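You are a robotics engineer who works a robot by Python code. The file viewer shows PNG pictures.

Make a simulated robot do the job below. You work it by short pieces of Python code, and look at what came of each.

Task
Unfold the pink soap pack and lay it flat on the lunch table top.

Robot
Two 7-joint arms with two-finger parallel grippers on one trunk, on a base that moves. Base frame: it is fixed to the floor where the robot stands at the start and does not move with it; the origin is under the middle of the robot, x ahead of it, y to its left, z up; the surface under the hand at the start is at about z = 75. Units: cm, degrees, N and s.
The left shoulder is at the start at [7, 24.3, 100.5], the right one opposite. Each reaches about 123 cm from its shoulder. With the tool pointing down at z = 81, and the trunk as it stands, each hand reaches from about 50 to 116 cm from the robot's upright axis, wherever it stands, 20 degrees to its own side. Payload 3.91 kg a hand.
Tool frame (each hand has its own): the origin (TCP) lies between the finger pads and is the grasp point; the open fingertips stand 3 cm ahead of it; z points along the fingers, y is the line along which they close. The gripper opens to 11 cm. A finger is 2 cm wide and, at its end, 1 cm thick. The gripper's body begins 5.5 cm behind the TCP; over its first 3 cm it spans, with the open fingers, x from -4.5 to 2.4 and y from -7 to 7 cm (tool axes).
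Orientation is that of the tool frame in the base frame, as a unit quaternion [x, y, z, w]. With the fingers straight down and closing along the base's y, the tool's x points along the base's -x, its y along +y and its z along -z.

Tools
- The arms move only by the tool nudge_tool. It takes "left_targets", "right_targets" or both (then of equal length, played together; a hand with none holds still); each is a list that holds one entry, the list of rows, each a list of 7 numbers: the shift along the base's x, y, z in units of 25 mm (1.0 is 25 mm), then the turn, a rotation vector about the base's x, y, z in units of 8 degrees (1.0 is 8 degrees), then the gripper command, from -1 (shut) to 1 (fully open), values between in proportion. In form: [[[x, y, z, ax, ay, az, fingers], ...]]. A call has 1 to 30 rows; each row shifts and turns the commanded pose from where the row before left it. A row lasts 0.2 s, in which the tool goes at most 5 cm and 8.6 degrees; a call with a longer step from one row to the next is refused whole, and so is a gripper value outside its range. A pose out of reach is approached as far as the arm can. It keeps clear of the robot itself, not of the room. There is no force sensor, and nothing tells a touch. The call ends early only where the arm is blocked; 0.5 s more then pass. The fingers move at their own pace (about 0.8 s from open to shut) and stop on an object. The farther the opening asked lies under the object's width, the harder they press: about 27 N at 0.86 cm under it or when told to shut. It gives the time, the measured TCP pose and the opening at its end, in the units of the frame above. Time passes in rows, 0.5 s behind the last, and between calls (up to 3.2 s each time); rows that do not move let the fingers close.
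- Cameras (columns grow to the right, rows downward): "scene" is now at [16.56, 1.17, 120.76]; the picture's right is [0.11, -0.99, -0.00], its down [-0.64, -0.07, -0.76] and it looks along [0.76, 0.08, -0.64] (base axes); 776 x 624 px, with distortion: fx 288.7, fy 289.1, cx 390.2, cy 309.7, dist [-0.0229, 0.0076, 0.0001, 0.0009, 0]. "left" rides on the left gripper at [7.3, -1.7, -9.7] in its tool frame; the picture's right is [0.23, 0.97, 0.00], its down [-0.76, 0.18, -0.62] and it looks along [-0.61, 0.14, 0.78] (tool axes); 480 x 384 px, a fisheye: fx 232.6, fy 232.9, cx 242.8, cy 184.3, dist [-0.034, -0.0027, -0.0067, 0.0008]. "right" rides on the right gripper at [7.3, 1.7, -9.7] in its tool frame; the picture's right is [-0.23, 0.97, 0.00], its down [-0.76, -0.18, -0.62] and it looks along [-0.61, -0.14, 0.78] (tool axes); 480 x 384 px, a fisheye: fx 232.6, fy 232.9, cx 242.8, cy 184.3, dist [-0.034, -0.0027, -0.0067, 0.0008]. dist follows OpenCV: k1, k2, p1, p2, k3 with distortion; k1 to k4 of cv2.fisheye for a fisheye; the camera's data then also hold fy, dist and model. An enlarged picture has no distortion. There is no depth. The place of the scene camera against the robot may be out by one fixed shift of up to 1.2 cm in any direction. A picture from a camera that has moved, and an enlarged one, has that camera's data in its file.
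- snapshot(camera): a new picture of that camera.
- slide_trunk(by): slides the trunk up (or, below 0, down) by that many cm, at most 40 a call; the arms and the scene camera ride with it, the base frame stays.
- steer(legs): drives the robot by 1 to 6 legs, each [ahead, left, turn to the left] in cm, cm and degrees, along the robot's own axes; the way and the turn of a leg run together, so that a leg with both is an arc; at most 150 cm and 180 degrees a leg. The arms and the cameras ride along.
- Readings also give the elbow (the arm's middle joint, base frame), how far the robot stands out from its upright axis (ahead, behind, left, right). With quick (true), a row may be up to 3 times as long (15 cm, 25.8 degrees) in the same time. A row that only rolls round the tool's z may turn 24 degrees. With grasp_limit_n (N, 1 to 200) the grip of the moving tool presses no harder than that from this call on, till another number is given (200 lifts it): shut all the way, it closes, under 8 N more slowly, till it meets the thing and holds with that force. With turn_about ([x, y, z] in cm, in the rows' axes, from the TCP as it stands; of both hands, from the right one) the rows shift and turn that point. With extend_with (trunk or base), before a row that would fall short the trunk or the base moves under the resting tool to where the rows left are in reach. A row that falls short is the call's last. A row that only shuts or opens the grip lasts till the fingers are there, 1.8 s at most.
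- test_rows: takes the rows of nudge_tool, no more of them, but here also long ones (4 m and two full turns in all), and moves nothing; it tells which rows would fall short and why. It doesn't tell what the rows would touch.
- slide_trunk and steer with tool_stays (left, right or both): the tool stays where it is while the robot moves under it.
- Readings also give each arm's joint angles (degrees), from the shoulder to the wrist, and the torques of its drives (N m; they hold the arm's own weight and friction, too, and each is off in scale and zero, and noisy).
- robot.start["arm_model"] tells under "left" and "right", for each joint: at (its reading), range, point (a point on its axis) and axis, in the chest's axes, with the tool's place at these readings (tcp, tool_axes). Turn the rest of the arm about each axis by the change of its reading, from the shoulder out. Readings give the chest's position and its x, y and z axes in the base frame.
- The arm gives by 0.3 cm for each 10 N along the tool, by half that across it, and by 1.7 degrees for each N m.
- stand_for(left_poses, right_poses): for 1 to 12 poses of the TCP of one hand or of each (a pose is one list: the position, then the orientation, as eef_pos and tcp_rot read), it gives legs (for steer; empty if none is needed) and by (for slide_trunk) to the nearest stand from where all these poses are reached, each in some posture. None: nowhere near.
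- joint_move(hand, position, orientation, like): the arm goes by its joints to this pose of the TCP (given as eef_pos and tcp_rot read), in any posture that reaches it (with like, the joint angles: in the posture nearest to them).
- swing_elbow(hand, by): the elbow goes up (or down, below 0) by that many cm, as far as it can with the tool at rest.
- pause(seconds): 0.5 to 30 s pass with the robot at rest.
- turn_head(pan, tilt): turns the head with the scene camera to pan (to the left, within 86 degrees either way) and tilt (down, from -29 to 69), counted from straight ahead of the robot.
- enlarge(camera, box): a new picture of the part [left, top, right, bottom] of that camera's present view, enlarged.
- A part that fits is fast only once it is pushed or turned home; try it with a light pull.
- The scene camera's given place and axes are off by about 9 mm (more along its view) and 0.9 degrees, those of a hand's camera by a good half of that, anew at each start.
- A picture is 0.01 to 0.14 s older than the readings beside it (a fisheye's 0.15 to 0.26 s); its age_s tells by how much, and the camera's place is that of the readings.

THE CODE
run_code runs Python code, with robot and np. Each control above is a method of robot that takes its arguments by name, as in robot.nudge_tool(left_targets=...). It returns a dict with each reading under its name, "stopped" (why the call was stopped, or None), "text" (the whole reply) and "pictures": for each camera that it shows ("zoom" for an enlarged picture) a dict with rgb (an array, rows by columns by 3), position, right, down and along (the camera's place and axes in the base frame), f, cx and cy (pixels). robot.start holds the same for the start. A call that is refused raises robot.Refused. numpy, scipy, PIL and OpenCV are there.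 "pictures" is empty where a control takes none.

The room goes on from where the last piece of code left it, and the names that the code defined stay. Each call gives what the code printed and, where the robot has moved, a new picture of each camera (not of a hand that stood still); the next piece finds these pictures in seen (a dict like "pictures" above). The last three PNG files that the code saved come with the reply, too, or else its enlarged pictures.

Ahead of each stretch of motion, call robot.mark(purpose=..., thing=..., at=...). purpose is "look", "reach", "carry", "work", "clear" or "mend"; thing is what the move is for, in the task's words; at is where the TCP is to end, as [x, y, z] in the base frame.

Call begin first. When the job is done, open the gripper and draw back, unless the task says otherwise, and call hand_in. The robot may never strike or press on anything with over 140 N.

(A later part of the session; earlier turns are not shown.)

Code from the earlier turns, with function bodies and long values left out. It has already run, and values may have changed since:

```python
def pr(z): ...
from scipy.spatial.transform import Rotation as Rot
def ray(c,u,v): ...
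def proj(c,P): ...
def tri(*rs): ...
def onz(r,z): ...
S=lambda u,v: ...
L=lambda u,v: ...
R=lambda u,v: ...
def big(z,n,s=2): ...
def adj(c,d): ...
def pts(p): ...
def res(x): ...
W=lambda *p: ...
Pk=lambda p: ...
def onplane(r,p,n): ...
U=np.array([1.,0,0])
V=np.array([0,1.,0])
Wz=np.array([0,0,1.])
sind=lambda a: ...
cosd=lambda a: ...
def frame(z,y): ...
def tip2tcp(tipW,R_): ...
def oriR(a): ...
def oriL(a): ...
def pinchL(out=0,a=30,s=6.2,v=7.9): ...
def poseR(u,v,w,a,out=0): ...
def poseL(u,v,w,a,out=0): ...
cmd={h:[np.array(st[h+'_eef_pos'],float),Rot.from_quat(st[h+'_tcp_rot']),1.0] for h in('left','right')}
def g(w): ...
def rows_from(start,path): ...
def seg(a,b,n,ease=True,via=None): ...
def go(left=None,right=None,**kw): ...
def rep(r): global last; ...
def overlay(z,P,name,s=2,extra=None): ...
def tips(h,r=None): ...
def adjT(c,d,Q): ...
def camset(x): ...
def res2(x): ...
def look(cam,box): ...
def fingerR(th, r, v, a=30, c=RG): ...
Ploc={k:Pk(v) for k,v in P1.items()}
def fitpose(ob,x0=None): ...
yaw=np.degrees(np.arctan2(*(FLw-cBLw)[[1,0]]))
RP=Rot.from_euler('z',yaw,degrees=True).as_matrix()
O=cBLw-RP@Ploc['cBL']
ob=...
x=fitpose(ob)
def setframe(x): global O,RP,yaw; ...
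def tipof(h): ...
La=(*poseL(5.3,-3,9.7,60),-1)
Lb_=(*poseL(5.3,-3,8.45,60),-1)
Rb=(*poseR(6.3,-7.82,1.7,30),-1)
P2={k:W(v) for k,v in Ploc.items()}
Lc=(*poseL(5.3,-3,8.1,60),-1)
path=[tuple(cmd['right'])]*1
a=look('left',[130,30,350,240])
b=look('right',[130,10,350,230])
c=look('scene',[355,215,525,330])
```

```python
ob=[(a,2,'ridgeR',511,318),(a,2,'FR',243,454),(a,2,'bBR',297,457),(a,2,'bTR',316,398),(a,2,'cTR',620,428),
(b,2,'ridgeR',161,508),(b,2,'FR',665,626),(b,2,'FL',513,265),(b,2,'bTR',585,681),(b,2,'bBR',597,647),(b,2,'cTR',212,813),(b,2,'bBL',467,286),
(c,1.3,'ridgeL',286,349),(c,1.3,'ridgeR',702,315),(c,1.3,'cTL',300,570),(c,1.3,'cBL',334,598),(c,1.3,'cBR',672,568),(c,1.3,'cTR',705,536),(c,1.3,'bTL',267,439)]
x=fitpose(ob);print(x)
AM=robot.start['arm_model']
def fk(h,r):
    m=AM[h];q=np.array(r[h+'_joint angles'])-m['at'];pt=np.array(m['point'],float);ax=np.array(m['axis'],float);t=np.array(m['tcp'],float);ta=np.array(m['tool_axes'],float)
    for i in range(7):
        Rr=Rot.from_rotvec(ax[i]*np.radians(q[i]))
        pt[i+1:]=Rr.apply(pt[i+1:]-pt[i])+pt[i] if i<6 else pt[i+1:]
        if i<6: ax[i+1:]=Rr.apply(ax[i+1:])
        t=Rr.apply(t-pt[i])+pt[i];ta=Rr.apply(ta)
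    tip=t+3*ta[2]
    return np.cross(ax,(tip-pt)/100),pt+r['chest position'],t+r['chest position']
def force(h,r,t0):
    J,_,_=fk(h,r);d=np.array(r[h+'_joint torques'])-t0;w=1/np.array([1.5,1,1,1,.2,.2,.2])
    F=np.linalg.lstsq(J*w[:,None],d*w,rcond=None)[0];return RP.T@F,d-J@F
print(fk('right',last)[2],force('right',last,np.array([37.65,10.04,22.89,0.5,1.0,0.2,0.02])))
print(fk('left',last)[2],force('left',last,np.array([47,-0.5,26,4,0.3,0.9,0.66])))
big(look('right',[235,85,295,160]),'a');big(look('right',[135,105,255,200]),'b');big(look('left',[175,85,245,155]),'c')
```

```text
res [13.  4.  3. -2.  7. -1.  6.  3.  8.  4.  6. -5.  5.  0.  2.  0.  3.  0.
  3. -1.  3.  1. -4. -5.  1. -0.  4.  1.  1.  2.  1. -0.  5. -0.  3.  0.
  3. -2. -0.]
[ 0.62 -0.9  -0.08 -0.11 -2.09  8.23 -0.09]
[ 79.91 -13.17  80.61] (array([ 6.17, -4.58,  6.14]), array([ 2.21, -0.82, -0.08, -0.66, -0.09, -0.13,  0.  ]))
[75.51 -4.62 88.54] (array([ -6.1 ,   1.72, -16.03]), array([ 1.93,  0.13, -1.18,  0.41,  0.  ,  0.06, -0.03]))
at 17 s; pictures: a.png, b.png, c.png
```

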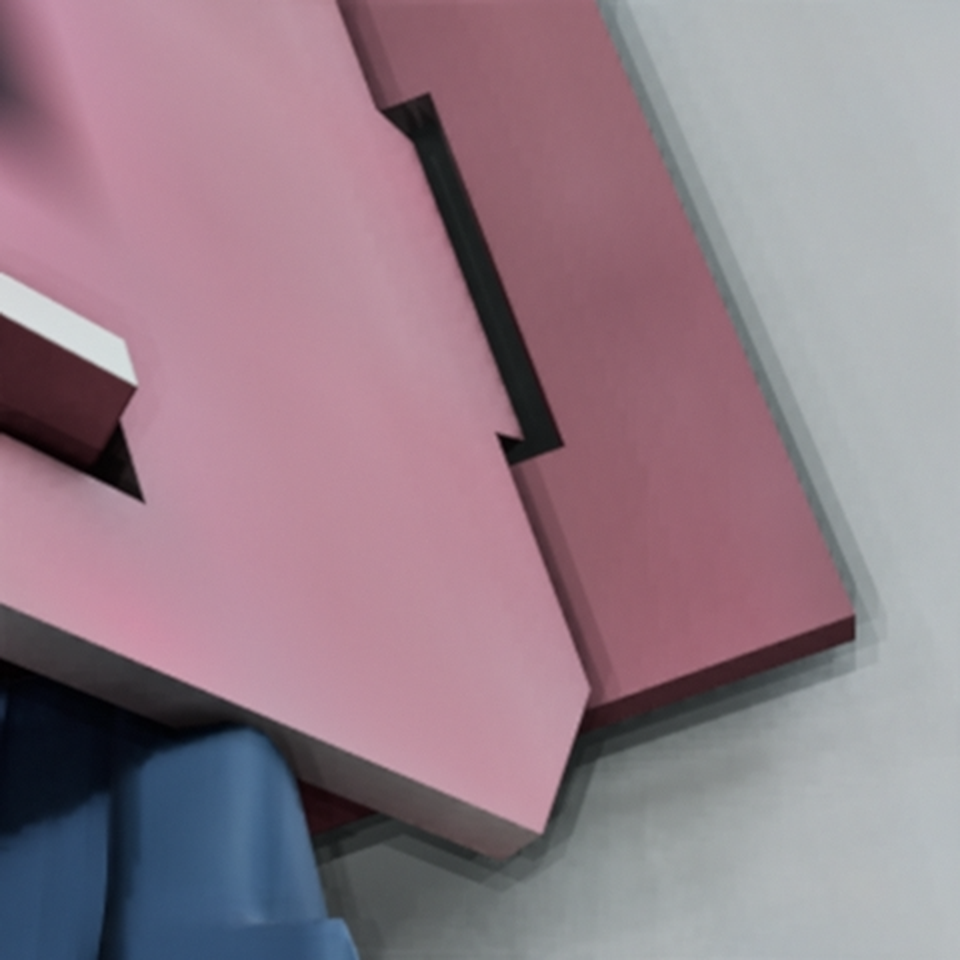

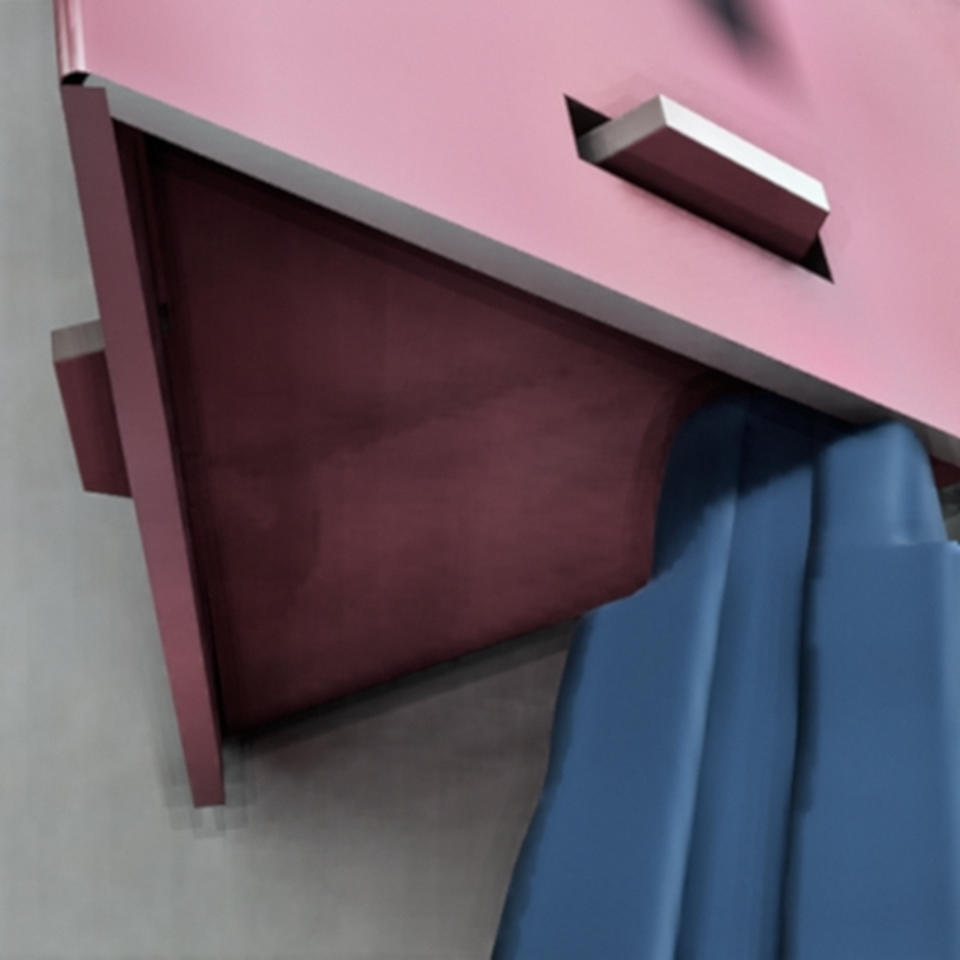

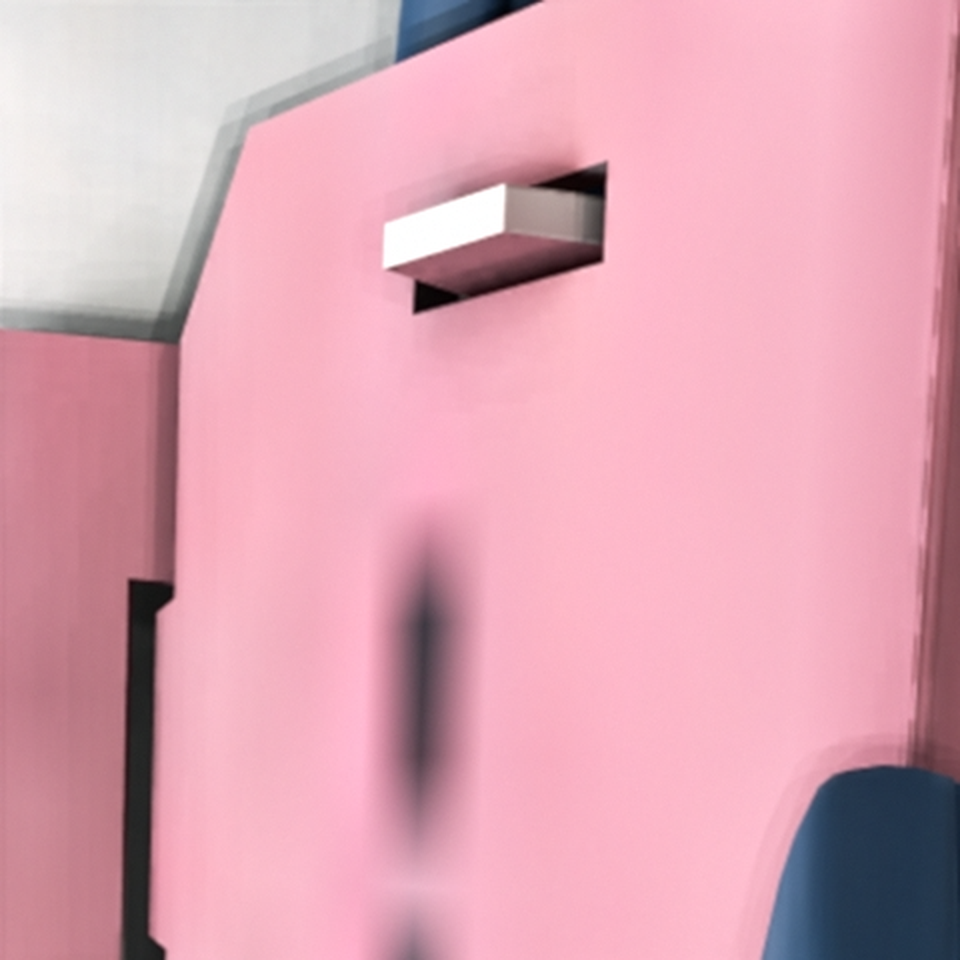

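```python
xx=x.copy();xx[0]-=0.2;setframe(xx)
print(tipof('left'),tipof('right'))
Rs=(*poseR(5.2,-7.85,1.5,30),g(3.6))
robot.mark(purpose='mend',thing='pink soap pack',at=[float(v) for v in Rs[0]])
pp=seg(cmd['right'],Rs,6)
pp=[(p,q,gg) for (p,q,_),gg in zip(pp,[-1,-1,g(0.8),g(1.8),g(2.8),g(3.6)])]
r=go(right=pp)
P2={k:W(v) for k,v in Ploc.items()}
a=look('left',[130,30,350,240]);b=look('right',[130,10,350,230]);c=look('scene',[355,215,525,330])
overlay(a,P2,'a');overlay(b,P2,'b');big(look('right',[255,80,325,160]),'c')
print(force('left',last,np.array([47,-0.5,26,4,0.3,0.9,0.66])))
```

```text
frame [71.26 -4.43 75.36] 12.540011844086283
[ 4.76 -2.67  9.03] [ 7.49 -7.91  2.01]
stopped None t 18.4
left tcp [76.24 -4.54 86.92] err [0.06 0.13 0.86] rot [-0.01 -0.38 -0.1 ] tip(pack) [ 4.64 -2.67  8.96] w 0.0 
   elbow [53.75, 50.13, 108.63] q [100.9, 32.8, -99.9, 103.8, 106.7, -54.9, 160.7] tq [37.56, -0.41, 15.45, 5.56, 0.27, -0.7, 0.6]
right tcp [ 78.66 -13.53  78.66] err [ 0.05 -0.03  0.3 ] rot [0.01 0.16 0.02] tip(pack) [ 5.24 -7.89  1.8 ] w 3.55 
   elbow [43.31, -61.44, 84.41] q [63.9, 46.9, -65.2, 95.5, 126.2, -66.9, 112.5] tq [39.38, 10.05, 22.98, 3.01, 1.37, -0.48, 0.11]
(array([ -0.99,   0.85, -14.57]), array([ 0.73,  0.91, -1.34, -0.32,  0.19,  0.15, -0.06]))
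at 18 s; pictures: scene, right, a.png, b.png, c.png
```

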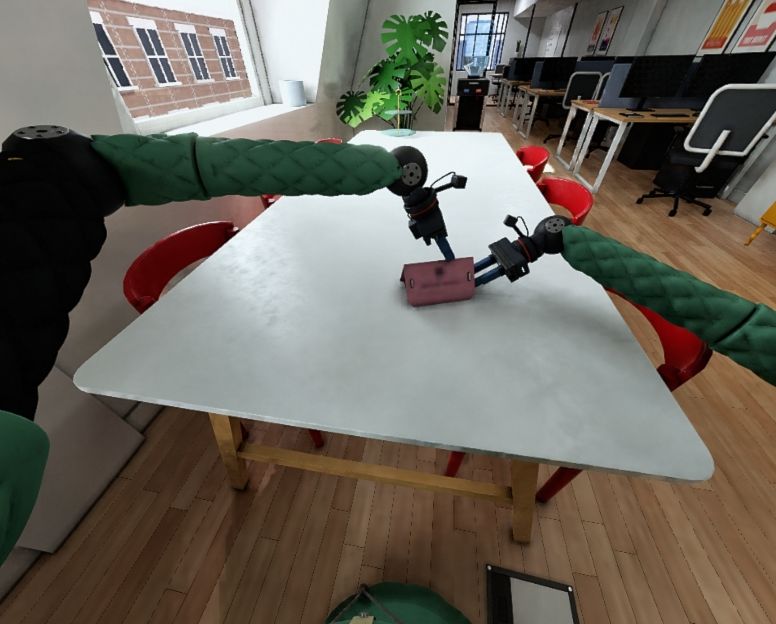

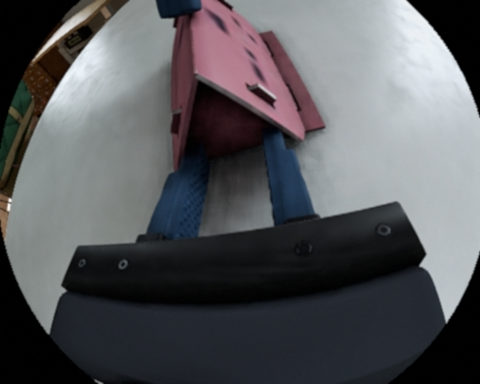

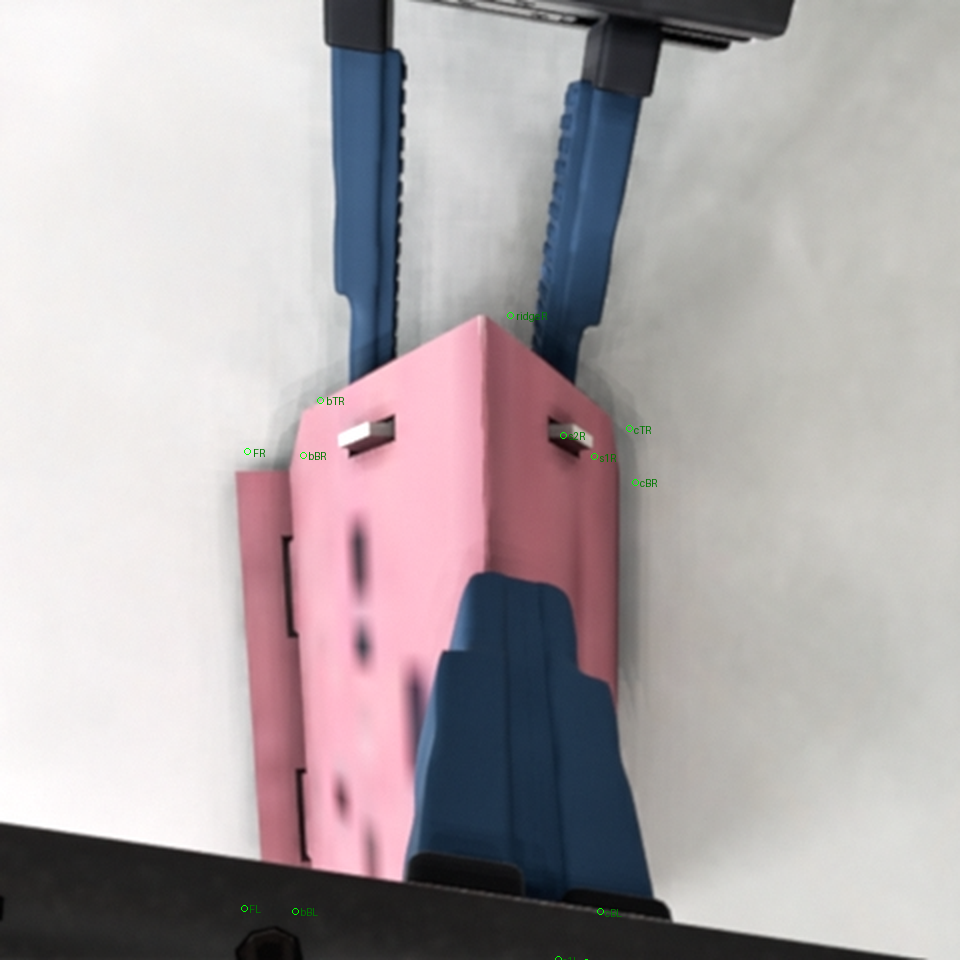

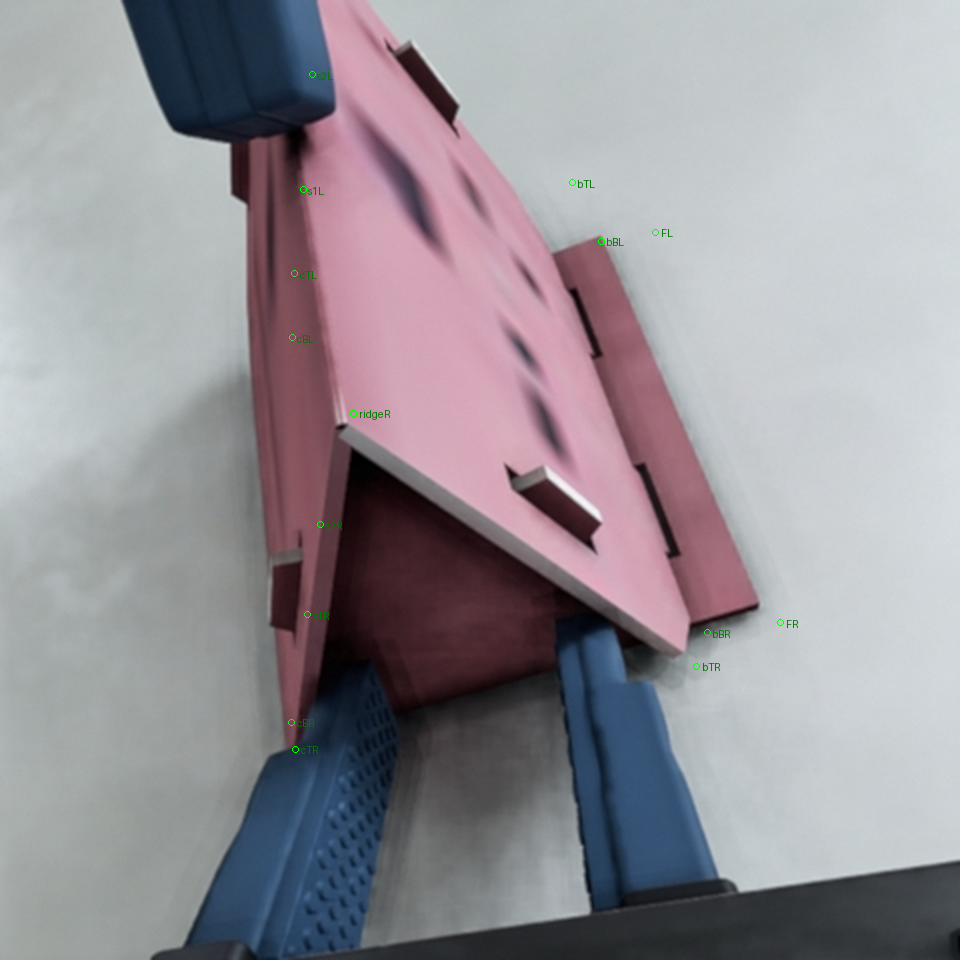

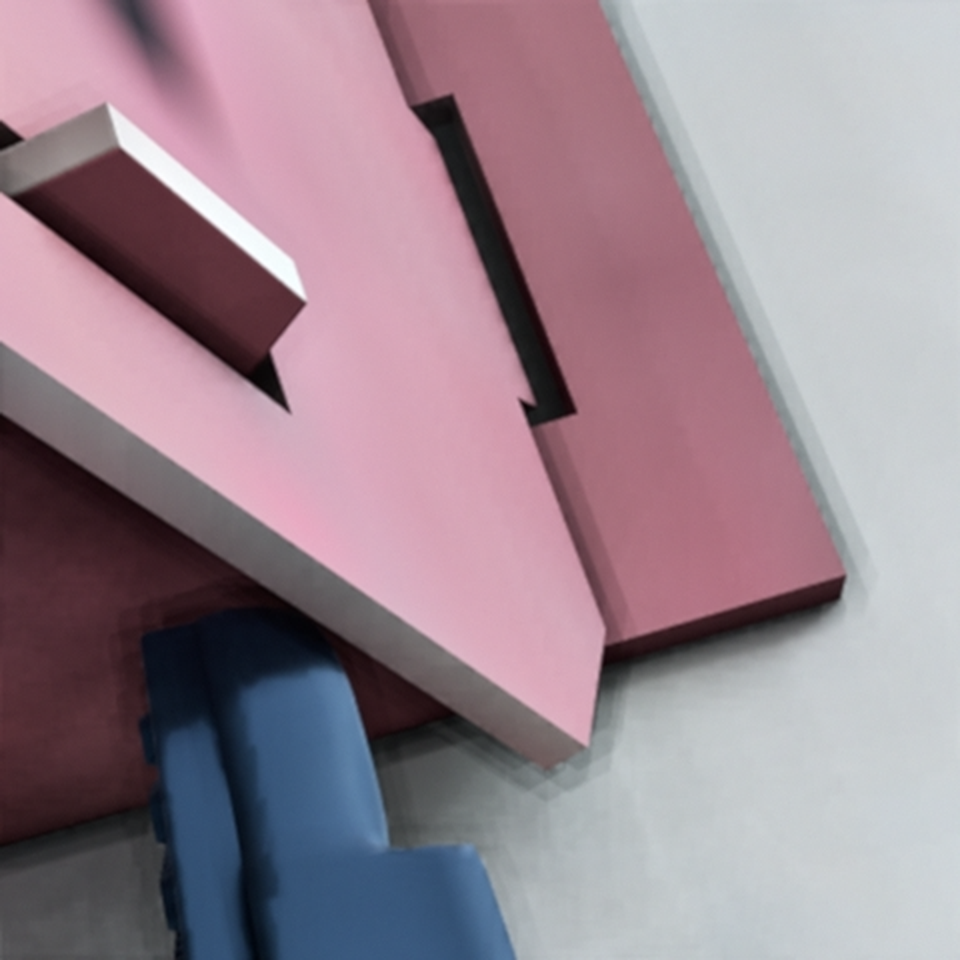

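```python
p,q,_=cmd['right']
robot.mark(purpose='work',thing='pink soap pack',at=[float(v) for v in p])
r=go(right=[(p,q,g(4.05)),(p,q,g(4.5))])
a=look('left',[130,30,350,240]);b=look('right',[130,10,350,230])
overlay(a,P2,'a');overlay(b,P2,'b');big(look('right',[255,80,325,160]),'c')
print(force('left',last,np.array([47,-0.5,26,4,0.3,0.9,0.66])),force('right',last,np.array([39.4,10.05,23,2,1.2,-0.1,0.05])))
```

```text
stopped None t 19.1
left tcp [76.19 -4.56 86.92] err [0.01 0.11 0.86] rot [-0.09 -0.26  0.04] tip(pack) [ 4.58 -2.69  8.97] w 0.0 
   elbow [53.75, 50.13, 108.63] q [100.8, 32.7, -99.8, 103.7, 106.8, -54.9, 160.6] tq [39.08, -0.42, 16.52, 4.15, -0.05, -0.63, 0.68]
right tcp [ 78.61 -13.51  78.68] err [ 0.   -0.01  0.32] rot [ 0.24  0.38 -0.15] tip(pack) [ 5.2  -7.85  1.83] w 4.14 
   elbow [43.15, -61.5, 84.39] q [63.8, 46.9, -65.2, 95.5, 126.4, -66.9, 112.5] tq [37.38, 9.35, 21.29, 1.43, 0.97, -0.5, -0.12]
(array([  0.6 ,   0.98, -13.3 ]), array([ 1.15,  0.07, -0.98, -0.62,  0.13,  0.04,  0.02])) (array([-0.93,  0.65, -2.53]), array([-0.  , -0.4 ,  0.04, -0.8 ,  0.04, -0.05, -0.17]))
at 19 s; pictures: scene, right, a.png, b.png, c.png
```

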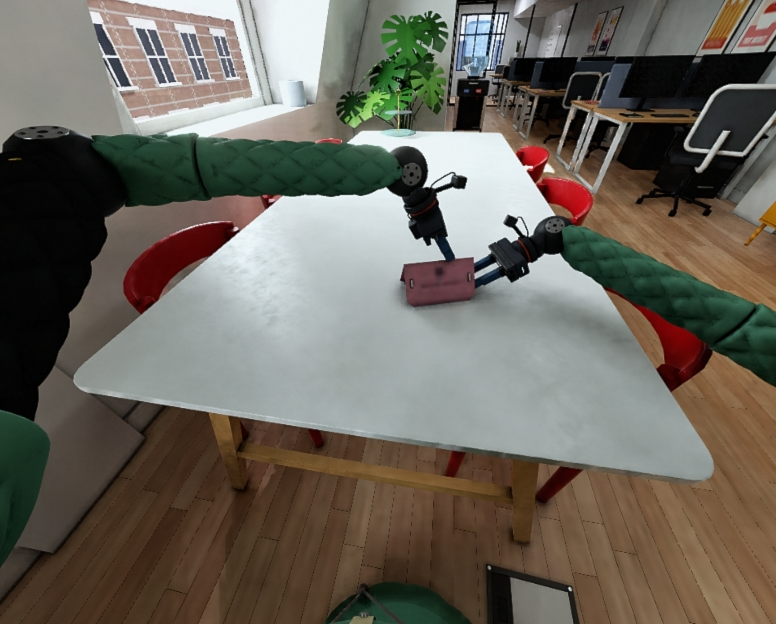

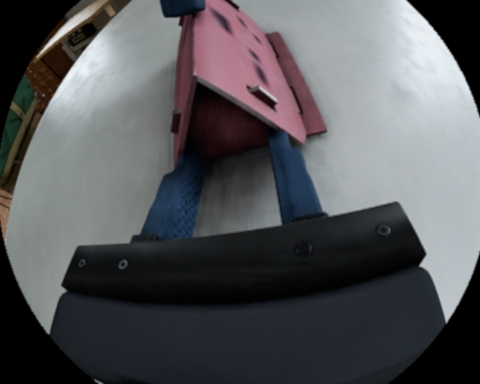

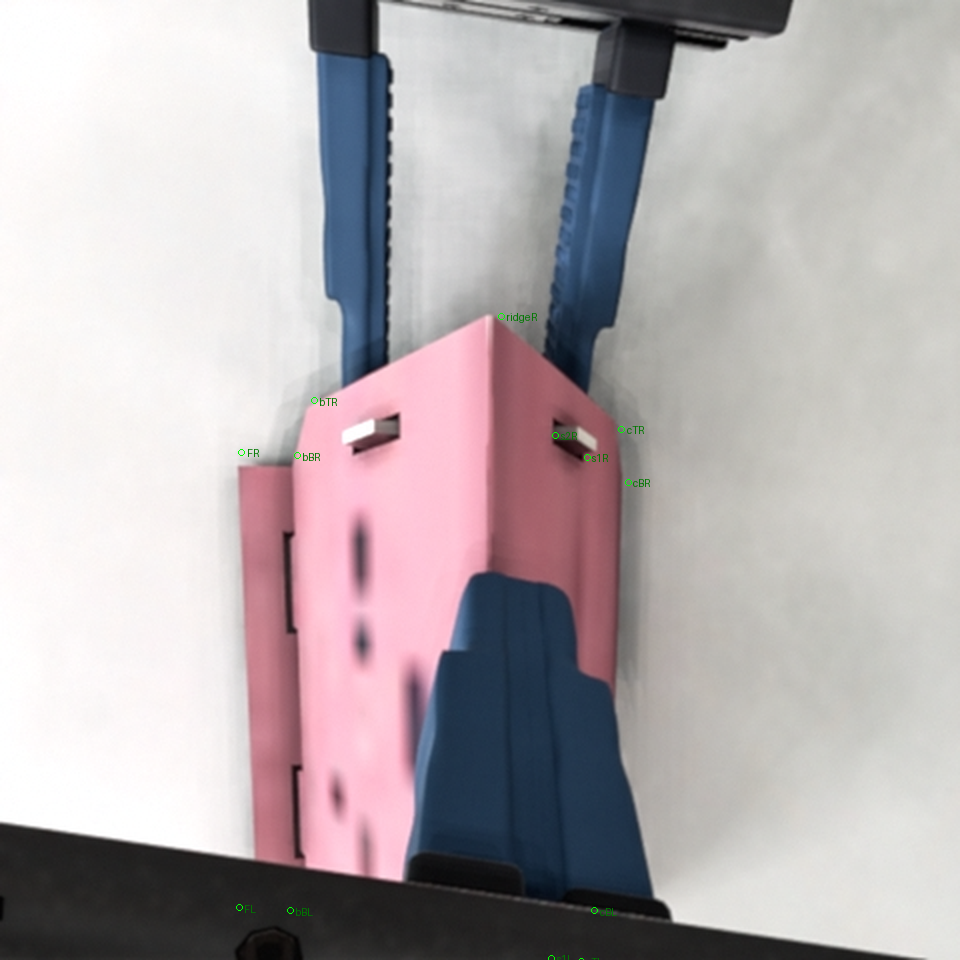

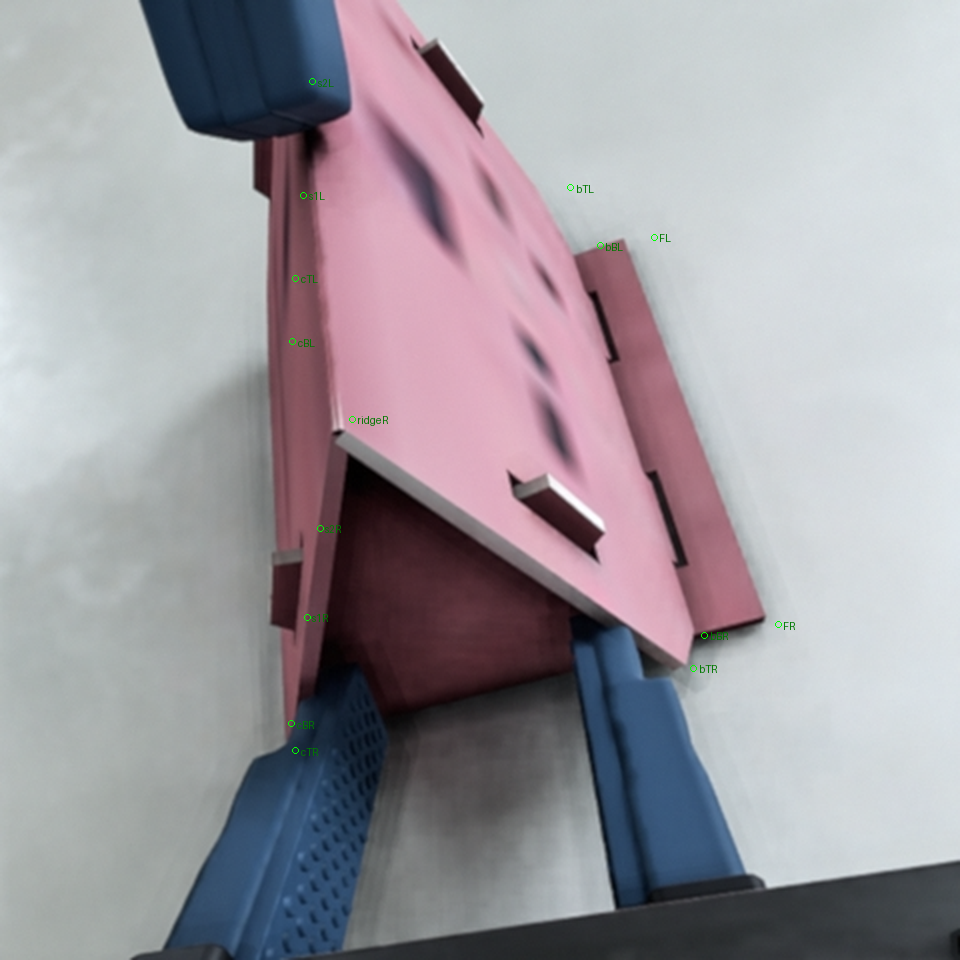

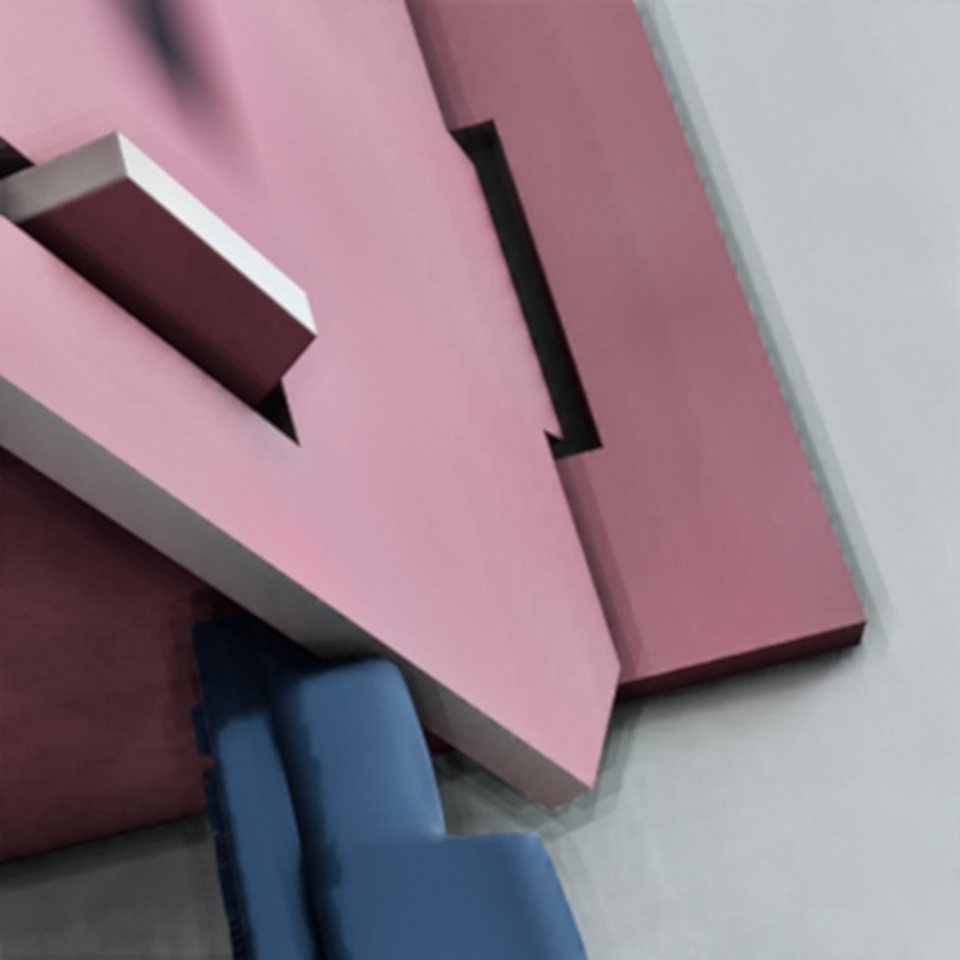

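```python
r=go(right=[(p,q,g(4.9))]*2)
b=look('right',[130,10,350,230])
overlay(b,P2,'b');big(look('right',[255,80,325,160]),'c')
print(force('left',last,np.array([47,-0.5,26,4,0.3,0.9,0.66])),force('right',last,np.array([39.4,10.05,23,2,1.2,-0.1,0.05])))
```

```text
stopped None t 24.5
left tcp [76.19 -4.55 86.91] err [0.01 0.12 0.85] rot [-0.09 -0.11 -0.  ] tip(pack) [ 4.57 -2.67  8.96] w 0.0 
   elbow [53.83, 50.32, 108.58] q [100.7, 32.7, -99.9, 103.7, 106.8, -54.9, 160.6] tq [39.18, -1.24, 14.59, 5.79, -0.33, -0.66, 0.62]
right tcp [ 78.53 -13.59  78.64] err [-0.08 -0.09  0.28] rot [ 0.12  0.14 -0.09] tip(pack) [ 5.11 -7.91  1.79] w 4.41 
   elbow [42.9, -61.6, 84.8] q [64.1, 47.0, -65.8, 95.6, 126.7, -66.5, 112.1] tq [38.35, 9.5, 21.18, 1.39, 0.86, -0.42, 0.03]
(array([  0.86,  -0.2 , -15.98]), array([ 3.01, -0.05, -1.53,  0.89, -0.06,  0.06, -0.04])) (array([-0.44,  0.42, -2.57]), array([ 0.87, -0.41, -0.16, -0.55, -0.  , -0.06, -0.02]))
at 25 s; pictures: scene, b.png, c.png
```

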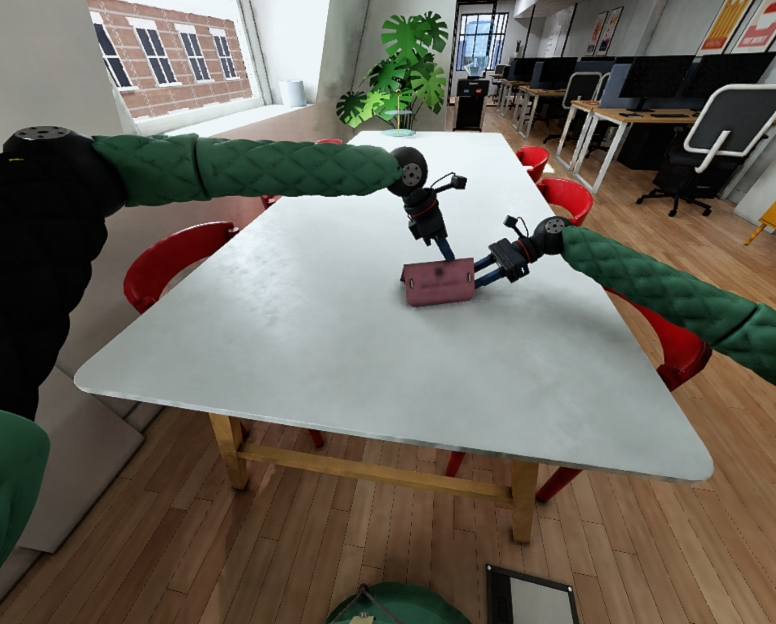

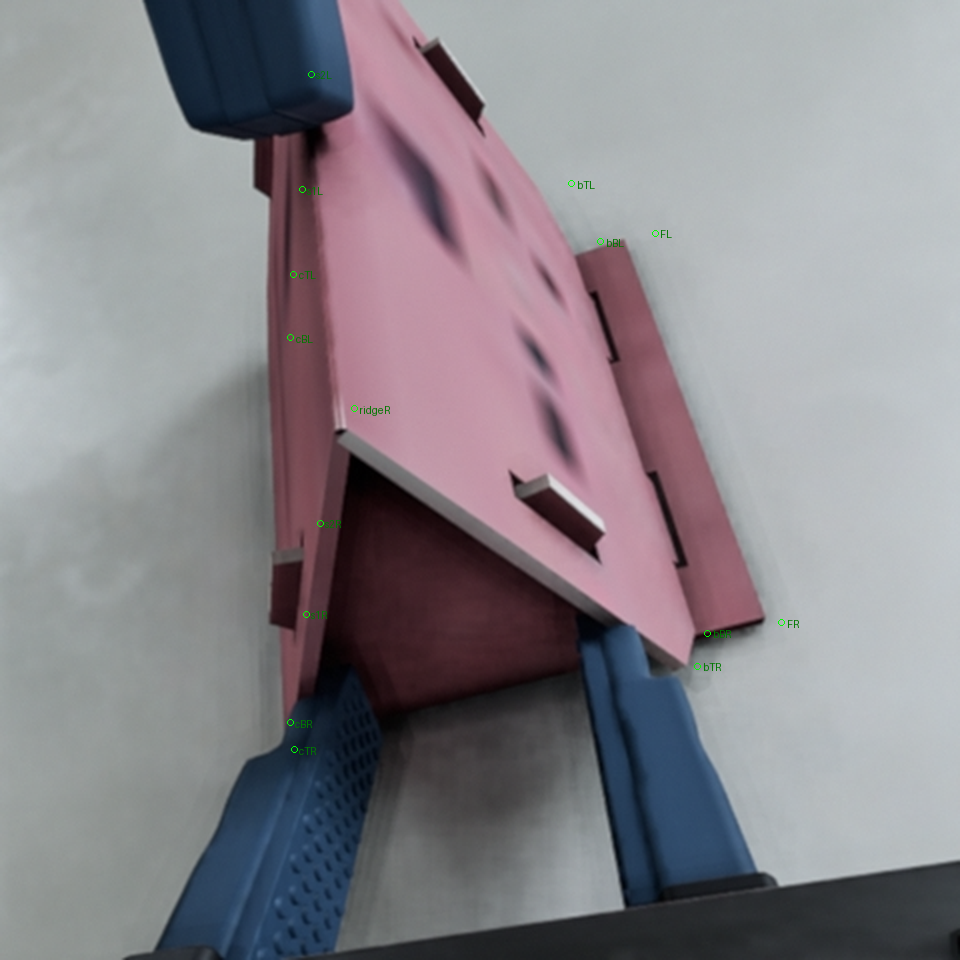

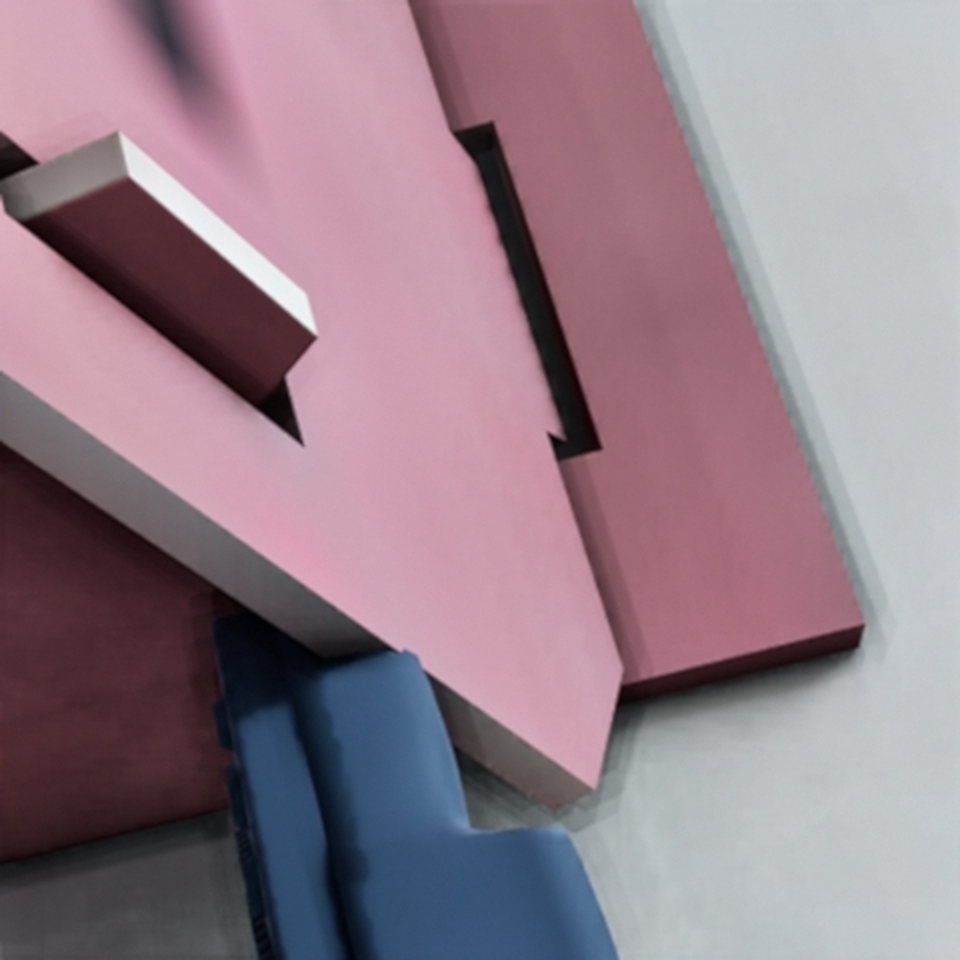

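```python
a=look('left',[130,30,350,240]);c=look('scene',[355,215,525,330])
ob=[(b,2,'ridgeR',340,429),(b,2,'FR',764,618),(b,2,'FL',624,240),(b,2,'bTR',688,664),(b,2,'bBR',694,635),(b,2,'bBL',577,256),
(a,2,'ridgeR',491,315),(a,2,'FR',239,466),(a,2,'bBR',293,467),(a,2,'bTR',308,408)]
x=fitpose(ob);print(x);setframe(x)
def oriLdown(lean=0): return frame(-Wz*cosd(lean)+U*sind(lean),V)
def lipL(u,v,w,lean=0):
    R_=oriLdown(lean);return tip2tcp(W(u,v,w),R_),R_
L0=tuple(cmd['left']);L1=(L0[0]+[0,0,2.0],L0[1],-1);L2=(*lipL(12.3,0,2.5),g(10))
lp=[L0,(L0[0]+[0,0,0.8],L0[1],-1),L1]+seg(L1,L2,15,via=lipL(13.5,-1,14)[0])
for p_ in lp: 
    Q=p_[1];tt=p_[0]+3*Q.apply([0,0,1]);w=(p_[2]+1)*5.5/2+1
    print(Pk(tt),'fingers',Pk(tt+Q.apply([0,w,0])),Pk(tt-Q.apply([0,w,0])),'body',Pk(p_[0]+Q.apply([2.4,7,-5.5])),'cam',Pk(p_[0]+Q.apply([7.3,-1.7,-9.7])))
print(np.abs(np.array(rows_from(cmd['left'],lp))).max(0))
print(robot.test_rows(left_targets=[rows_from(cmd['left'],lp+[(*lipL(12,0,-0.5),g(10))])])['text'])
P2={k:W(v) for k,v in Ploc.items()}
overlay(a,P2,'a');overlay(c,P2,'c',1.3)
```

```text
res [ 7. -0.  5. -0.  1.  2.  2.  0.  4. -4. -5. -4. 18.  3. 10. -3. 11. -4.
 11.  0.  0.]
[-0.51 -0.3  -0.23 -0.02 -0.39  2.8   0.04]
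frame [70.83 -4.84 75.36] 15.341224734546408
[ 4.91 -2.72  8.1 ] fingers [ 3.93 -2.53  8.1 ] [ 5.9  -2.91  8.1 ] body [-1.54  0.75 16.66] cam [ 6.59 -3.02 22.75]
[ 4.91 -2.72  8.9 ] fingers [ 3.93 -2.53  8.9 ] [ 5.9  -2.91  8.9 ] body [-1.54  0.75 17.46] cam [ 6.59 -3.02 23.55]
[ 4.91 -2.72 10.1 ] fingers [ 3.93 -2.53 10.1 ] [ 5.9  -2.91 10.1 ] body [-1.54  0.75 18.66] cam [ 6.59 -3.02 24.75]
[ 5.53 -2.64 10.39] fingers [ 4.36 -2.35 10.37] [ 6.69 -2.94 10.41] body [-0.89  1.05 18.89] cam [ 6.92 -3.23 25.06]
[ 6.28 -2.54 10.69] fingers [ 4.89 -2.09 10.65] [ 7.66 -2.99 10.74] body [-0.06  1.43 19.12] cam [ 7.29 -3.49 25.37]
[ 7.11 -2.41 10.95] fingers [ 5.49 -1.73 10.86] [ 8.73 -3.09 11.03] body [ 0.89  1.9  19.3 ] cam [ 7.64 -3.74 25.62]
[ 7.99 -2.25 11.09] fingers [ 6.14 -1.26 10.96] [ 9.84 -3.25 11.22] body [ 1.93  2.42 19.37] cam [ 7.93 -3.97 25.74]
[ 8.85 -2.07 11.08] fingers [ 6.8  -0.68 10.88] [10.89 -3.46 11.27] body [ 3.01  2.98 19.29] cam [ 8.12 -4.14 25.66]
[ 9.65 -1.86 10.87] fingers [ 7.47  0.01 10.62] [11.83 -3.73 11.13] body [ 4.09  3.56 19.04] cam [ 8.18 -4.23 25.35]
[10.38 -1.63 10.46] fingers [ 8.15  0.77 10.15] [12.6  -4.04 10.76] body [ 5.14  4.15 18.59] cam [ 8.11 -4.23 24.79]
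[10.99 -1.4   9.82] fingers [8.82 1.58 9.47] [13.17 -4.38 10.17] body [ 6.13  4.71 17.95] cam [ 7.91 -4.12 23.98]
[11.49 -1.15  8.98] fingers [9.47 2.42 8.62] [13.52 -4.72  9.34] body [ 7.03  5.22 17.13] cam [ 7.59 -3.91 22.93]
[11.86 -0.91  7.97] fingers [10.09  3.23  7.62] [13.64 -5.05  8.32] body [ 7.81  5.69 16.16] cam [ 7.19 -3.6  21.7 ]
[12.12 -0.68  6.84] fingers [10.67  3.98  6.52] [13.56 -5.35  7.15] body [ 8.47  6.08 15.08] cam [ 6.73 -3.23 20.32]
[12.26 -0.47  5.64] fingers [11.19  4.65  5.39] [13.34 -5.59  5.89] body [ 9.    6.41 13.95] cam [ 6.25 -2.82 18.9 ]
[12.33 -0.28  4.47] fingers [11.65  5.22  4.3 ] [13.01 -5.78  4.63] body [ 9.41  6.67 12.84] cam [ 5.77 -2.41 17.5 ]
[12.33 -0.12  3.39] fingers [12.02  5.67  3.31] [12.64 -5.92  3.47] body [ 9.7   6.86 11.83] cam [ 5.35 -2.02 16.24]
[12.3  0.   2.5] fingers [12.3  6.   2.5] [12.3 -6.   2.5] body [ 9.9  7.  11. ] cam [ 5.  -1.7 15.2]
[0.34 0.12 0.48 0.28 0.19 0.8  1.  ]
every row is in reach
at 25 s; pictures: scene, a.png, c.png
```

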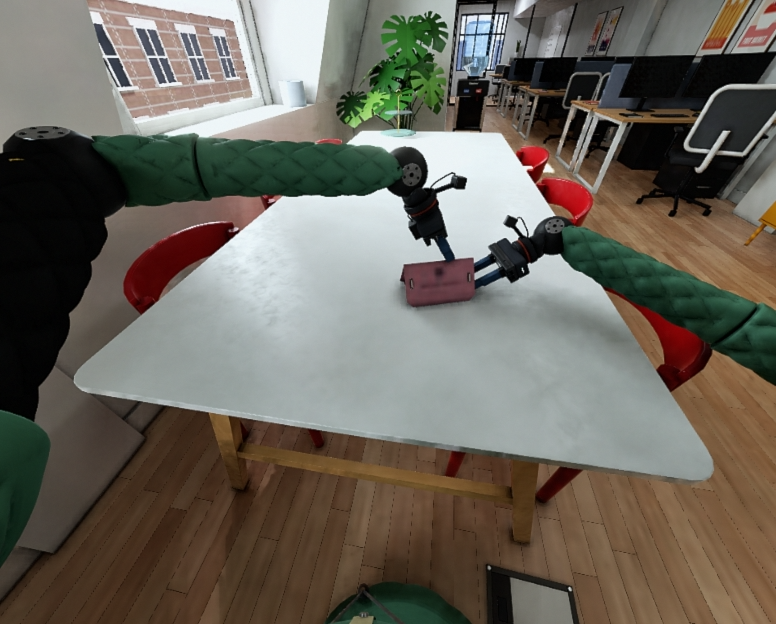

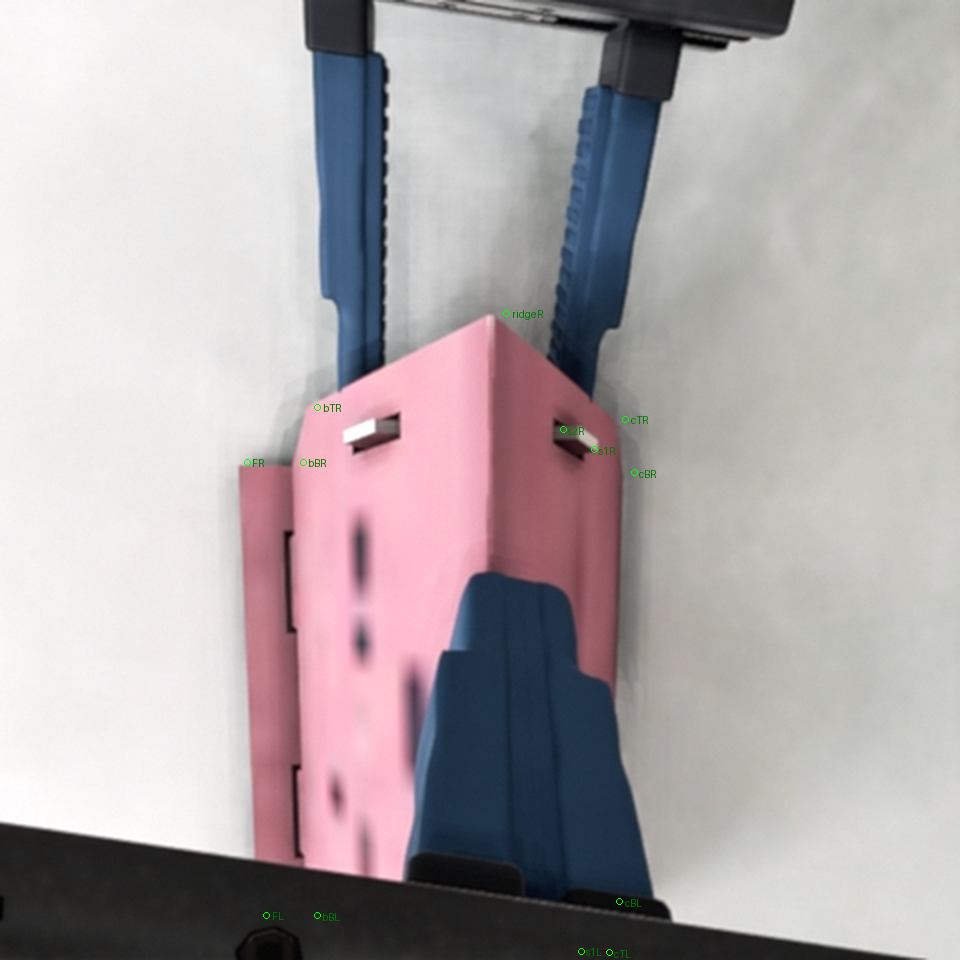

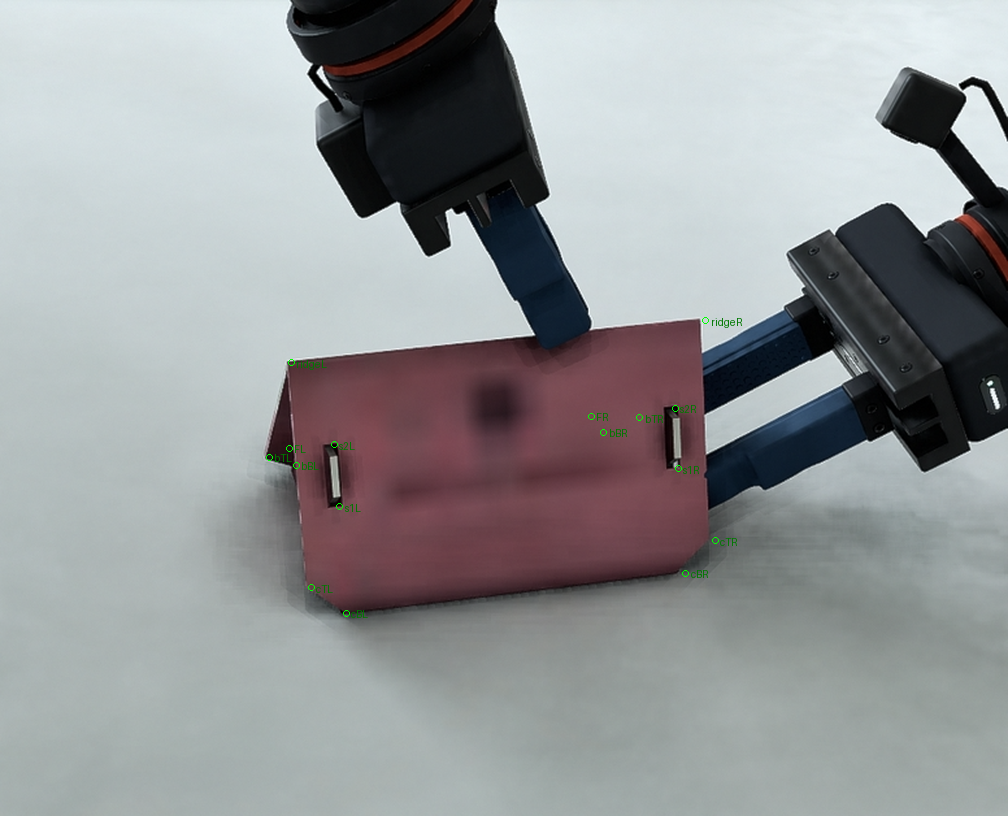

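```python
Rs=(*poseR(4.6,-7.9,2.4,30),-1)
rp=[(cmd['right'][0],cmd['right'][1],g(3))]*2+seg((cmd['right'][0],cmd['right'][1],g(2)),Rs,6)
robot.mark(purpose='mend',thing='pink soap pack',at=[float(v) for v in L2[0]])
r=go([L0]+lp,rp)
a=look('left',[90,40,390,260]);b=look('right',[130,10,380,260]);c=look('scene',[355,215,525,330])
overlay(a,{**P2,**tips('left')},'a');overlay(b,{**P2,**tips('left')},'b');overlay(c,P2,'c',1.3)
```

```text
stopped None t 29.1
left tcp [82.46 -1.61 81.09] err [-0.23 -0.02  0.23] rot [ 0.13 -0.1  -0.05] tip(pack) [12.08  0.04  2.73] w 9.97 
   elbow [57.69, 42.1, 108.39] q [99.7, 23.1, -103.0, 90.4, 98.2, -80.7, 81.0] tq [52.56, -0.21, 23.56, 3.23, -0.16, 0.22, 0.65]
right tcp [ 77.97 -13.8   79.44] err [-0.07 -0.05  0.18] rot [ 0.12  0.01 -0.05] tip(pack) [ 4.52 -7.93  2.59] w 0.0 
   elbow [43.17, -61.38, 84.84] q [64.5, 47.1, -65.3, 95.8, 127.5, -69.0, 110.9] tq [40.22, 8.8, 22.88, 1.49, 1.39, -0.07, 0.01]
at 29 s; pictures: scene, right, left, a.png, b.png, c.png
```

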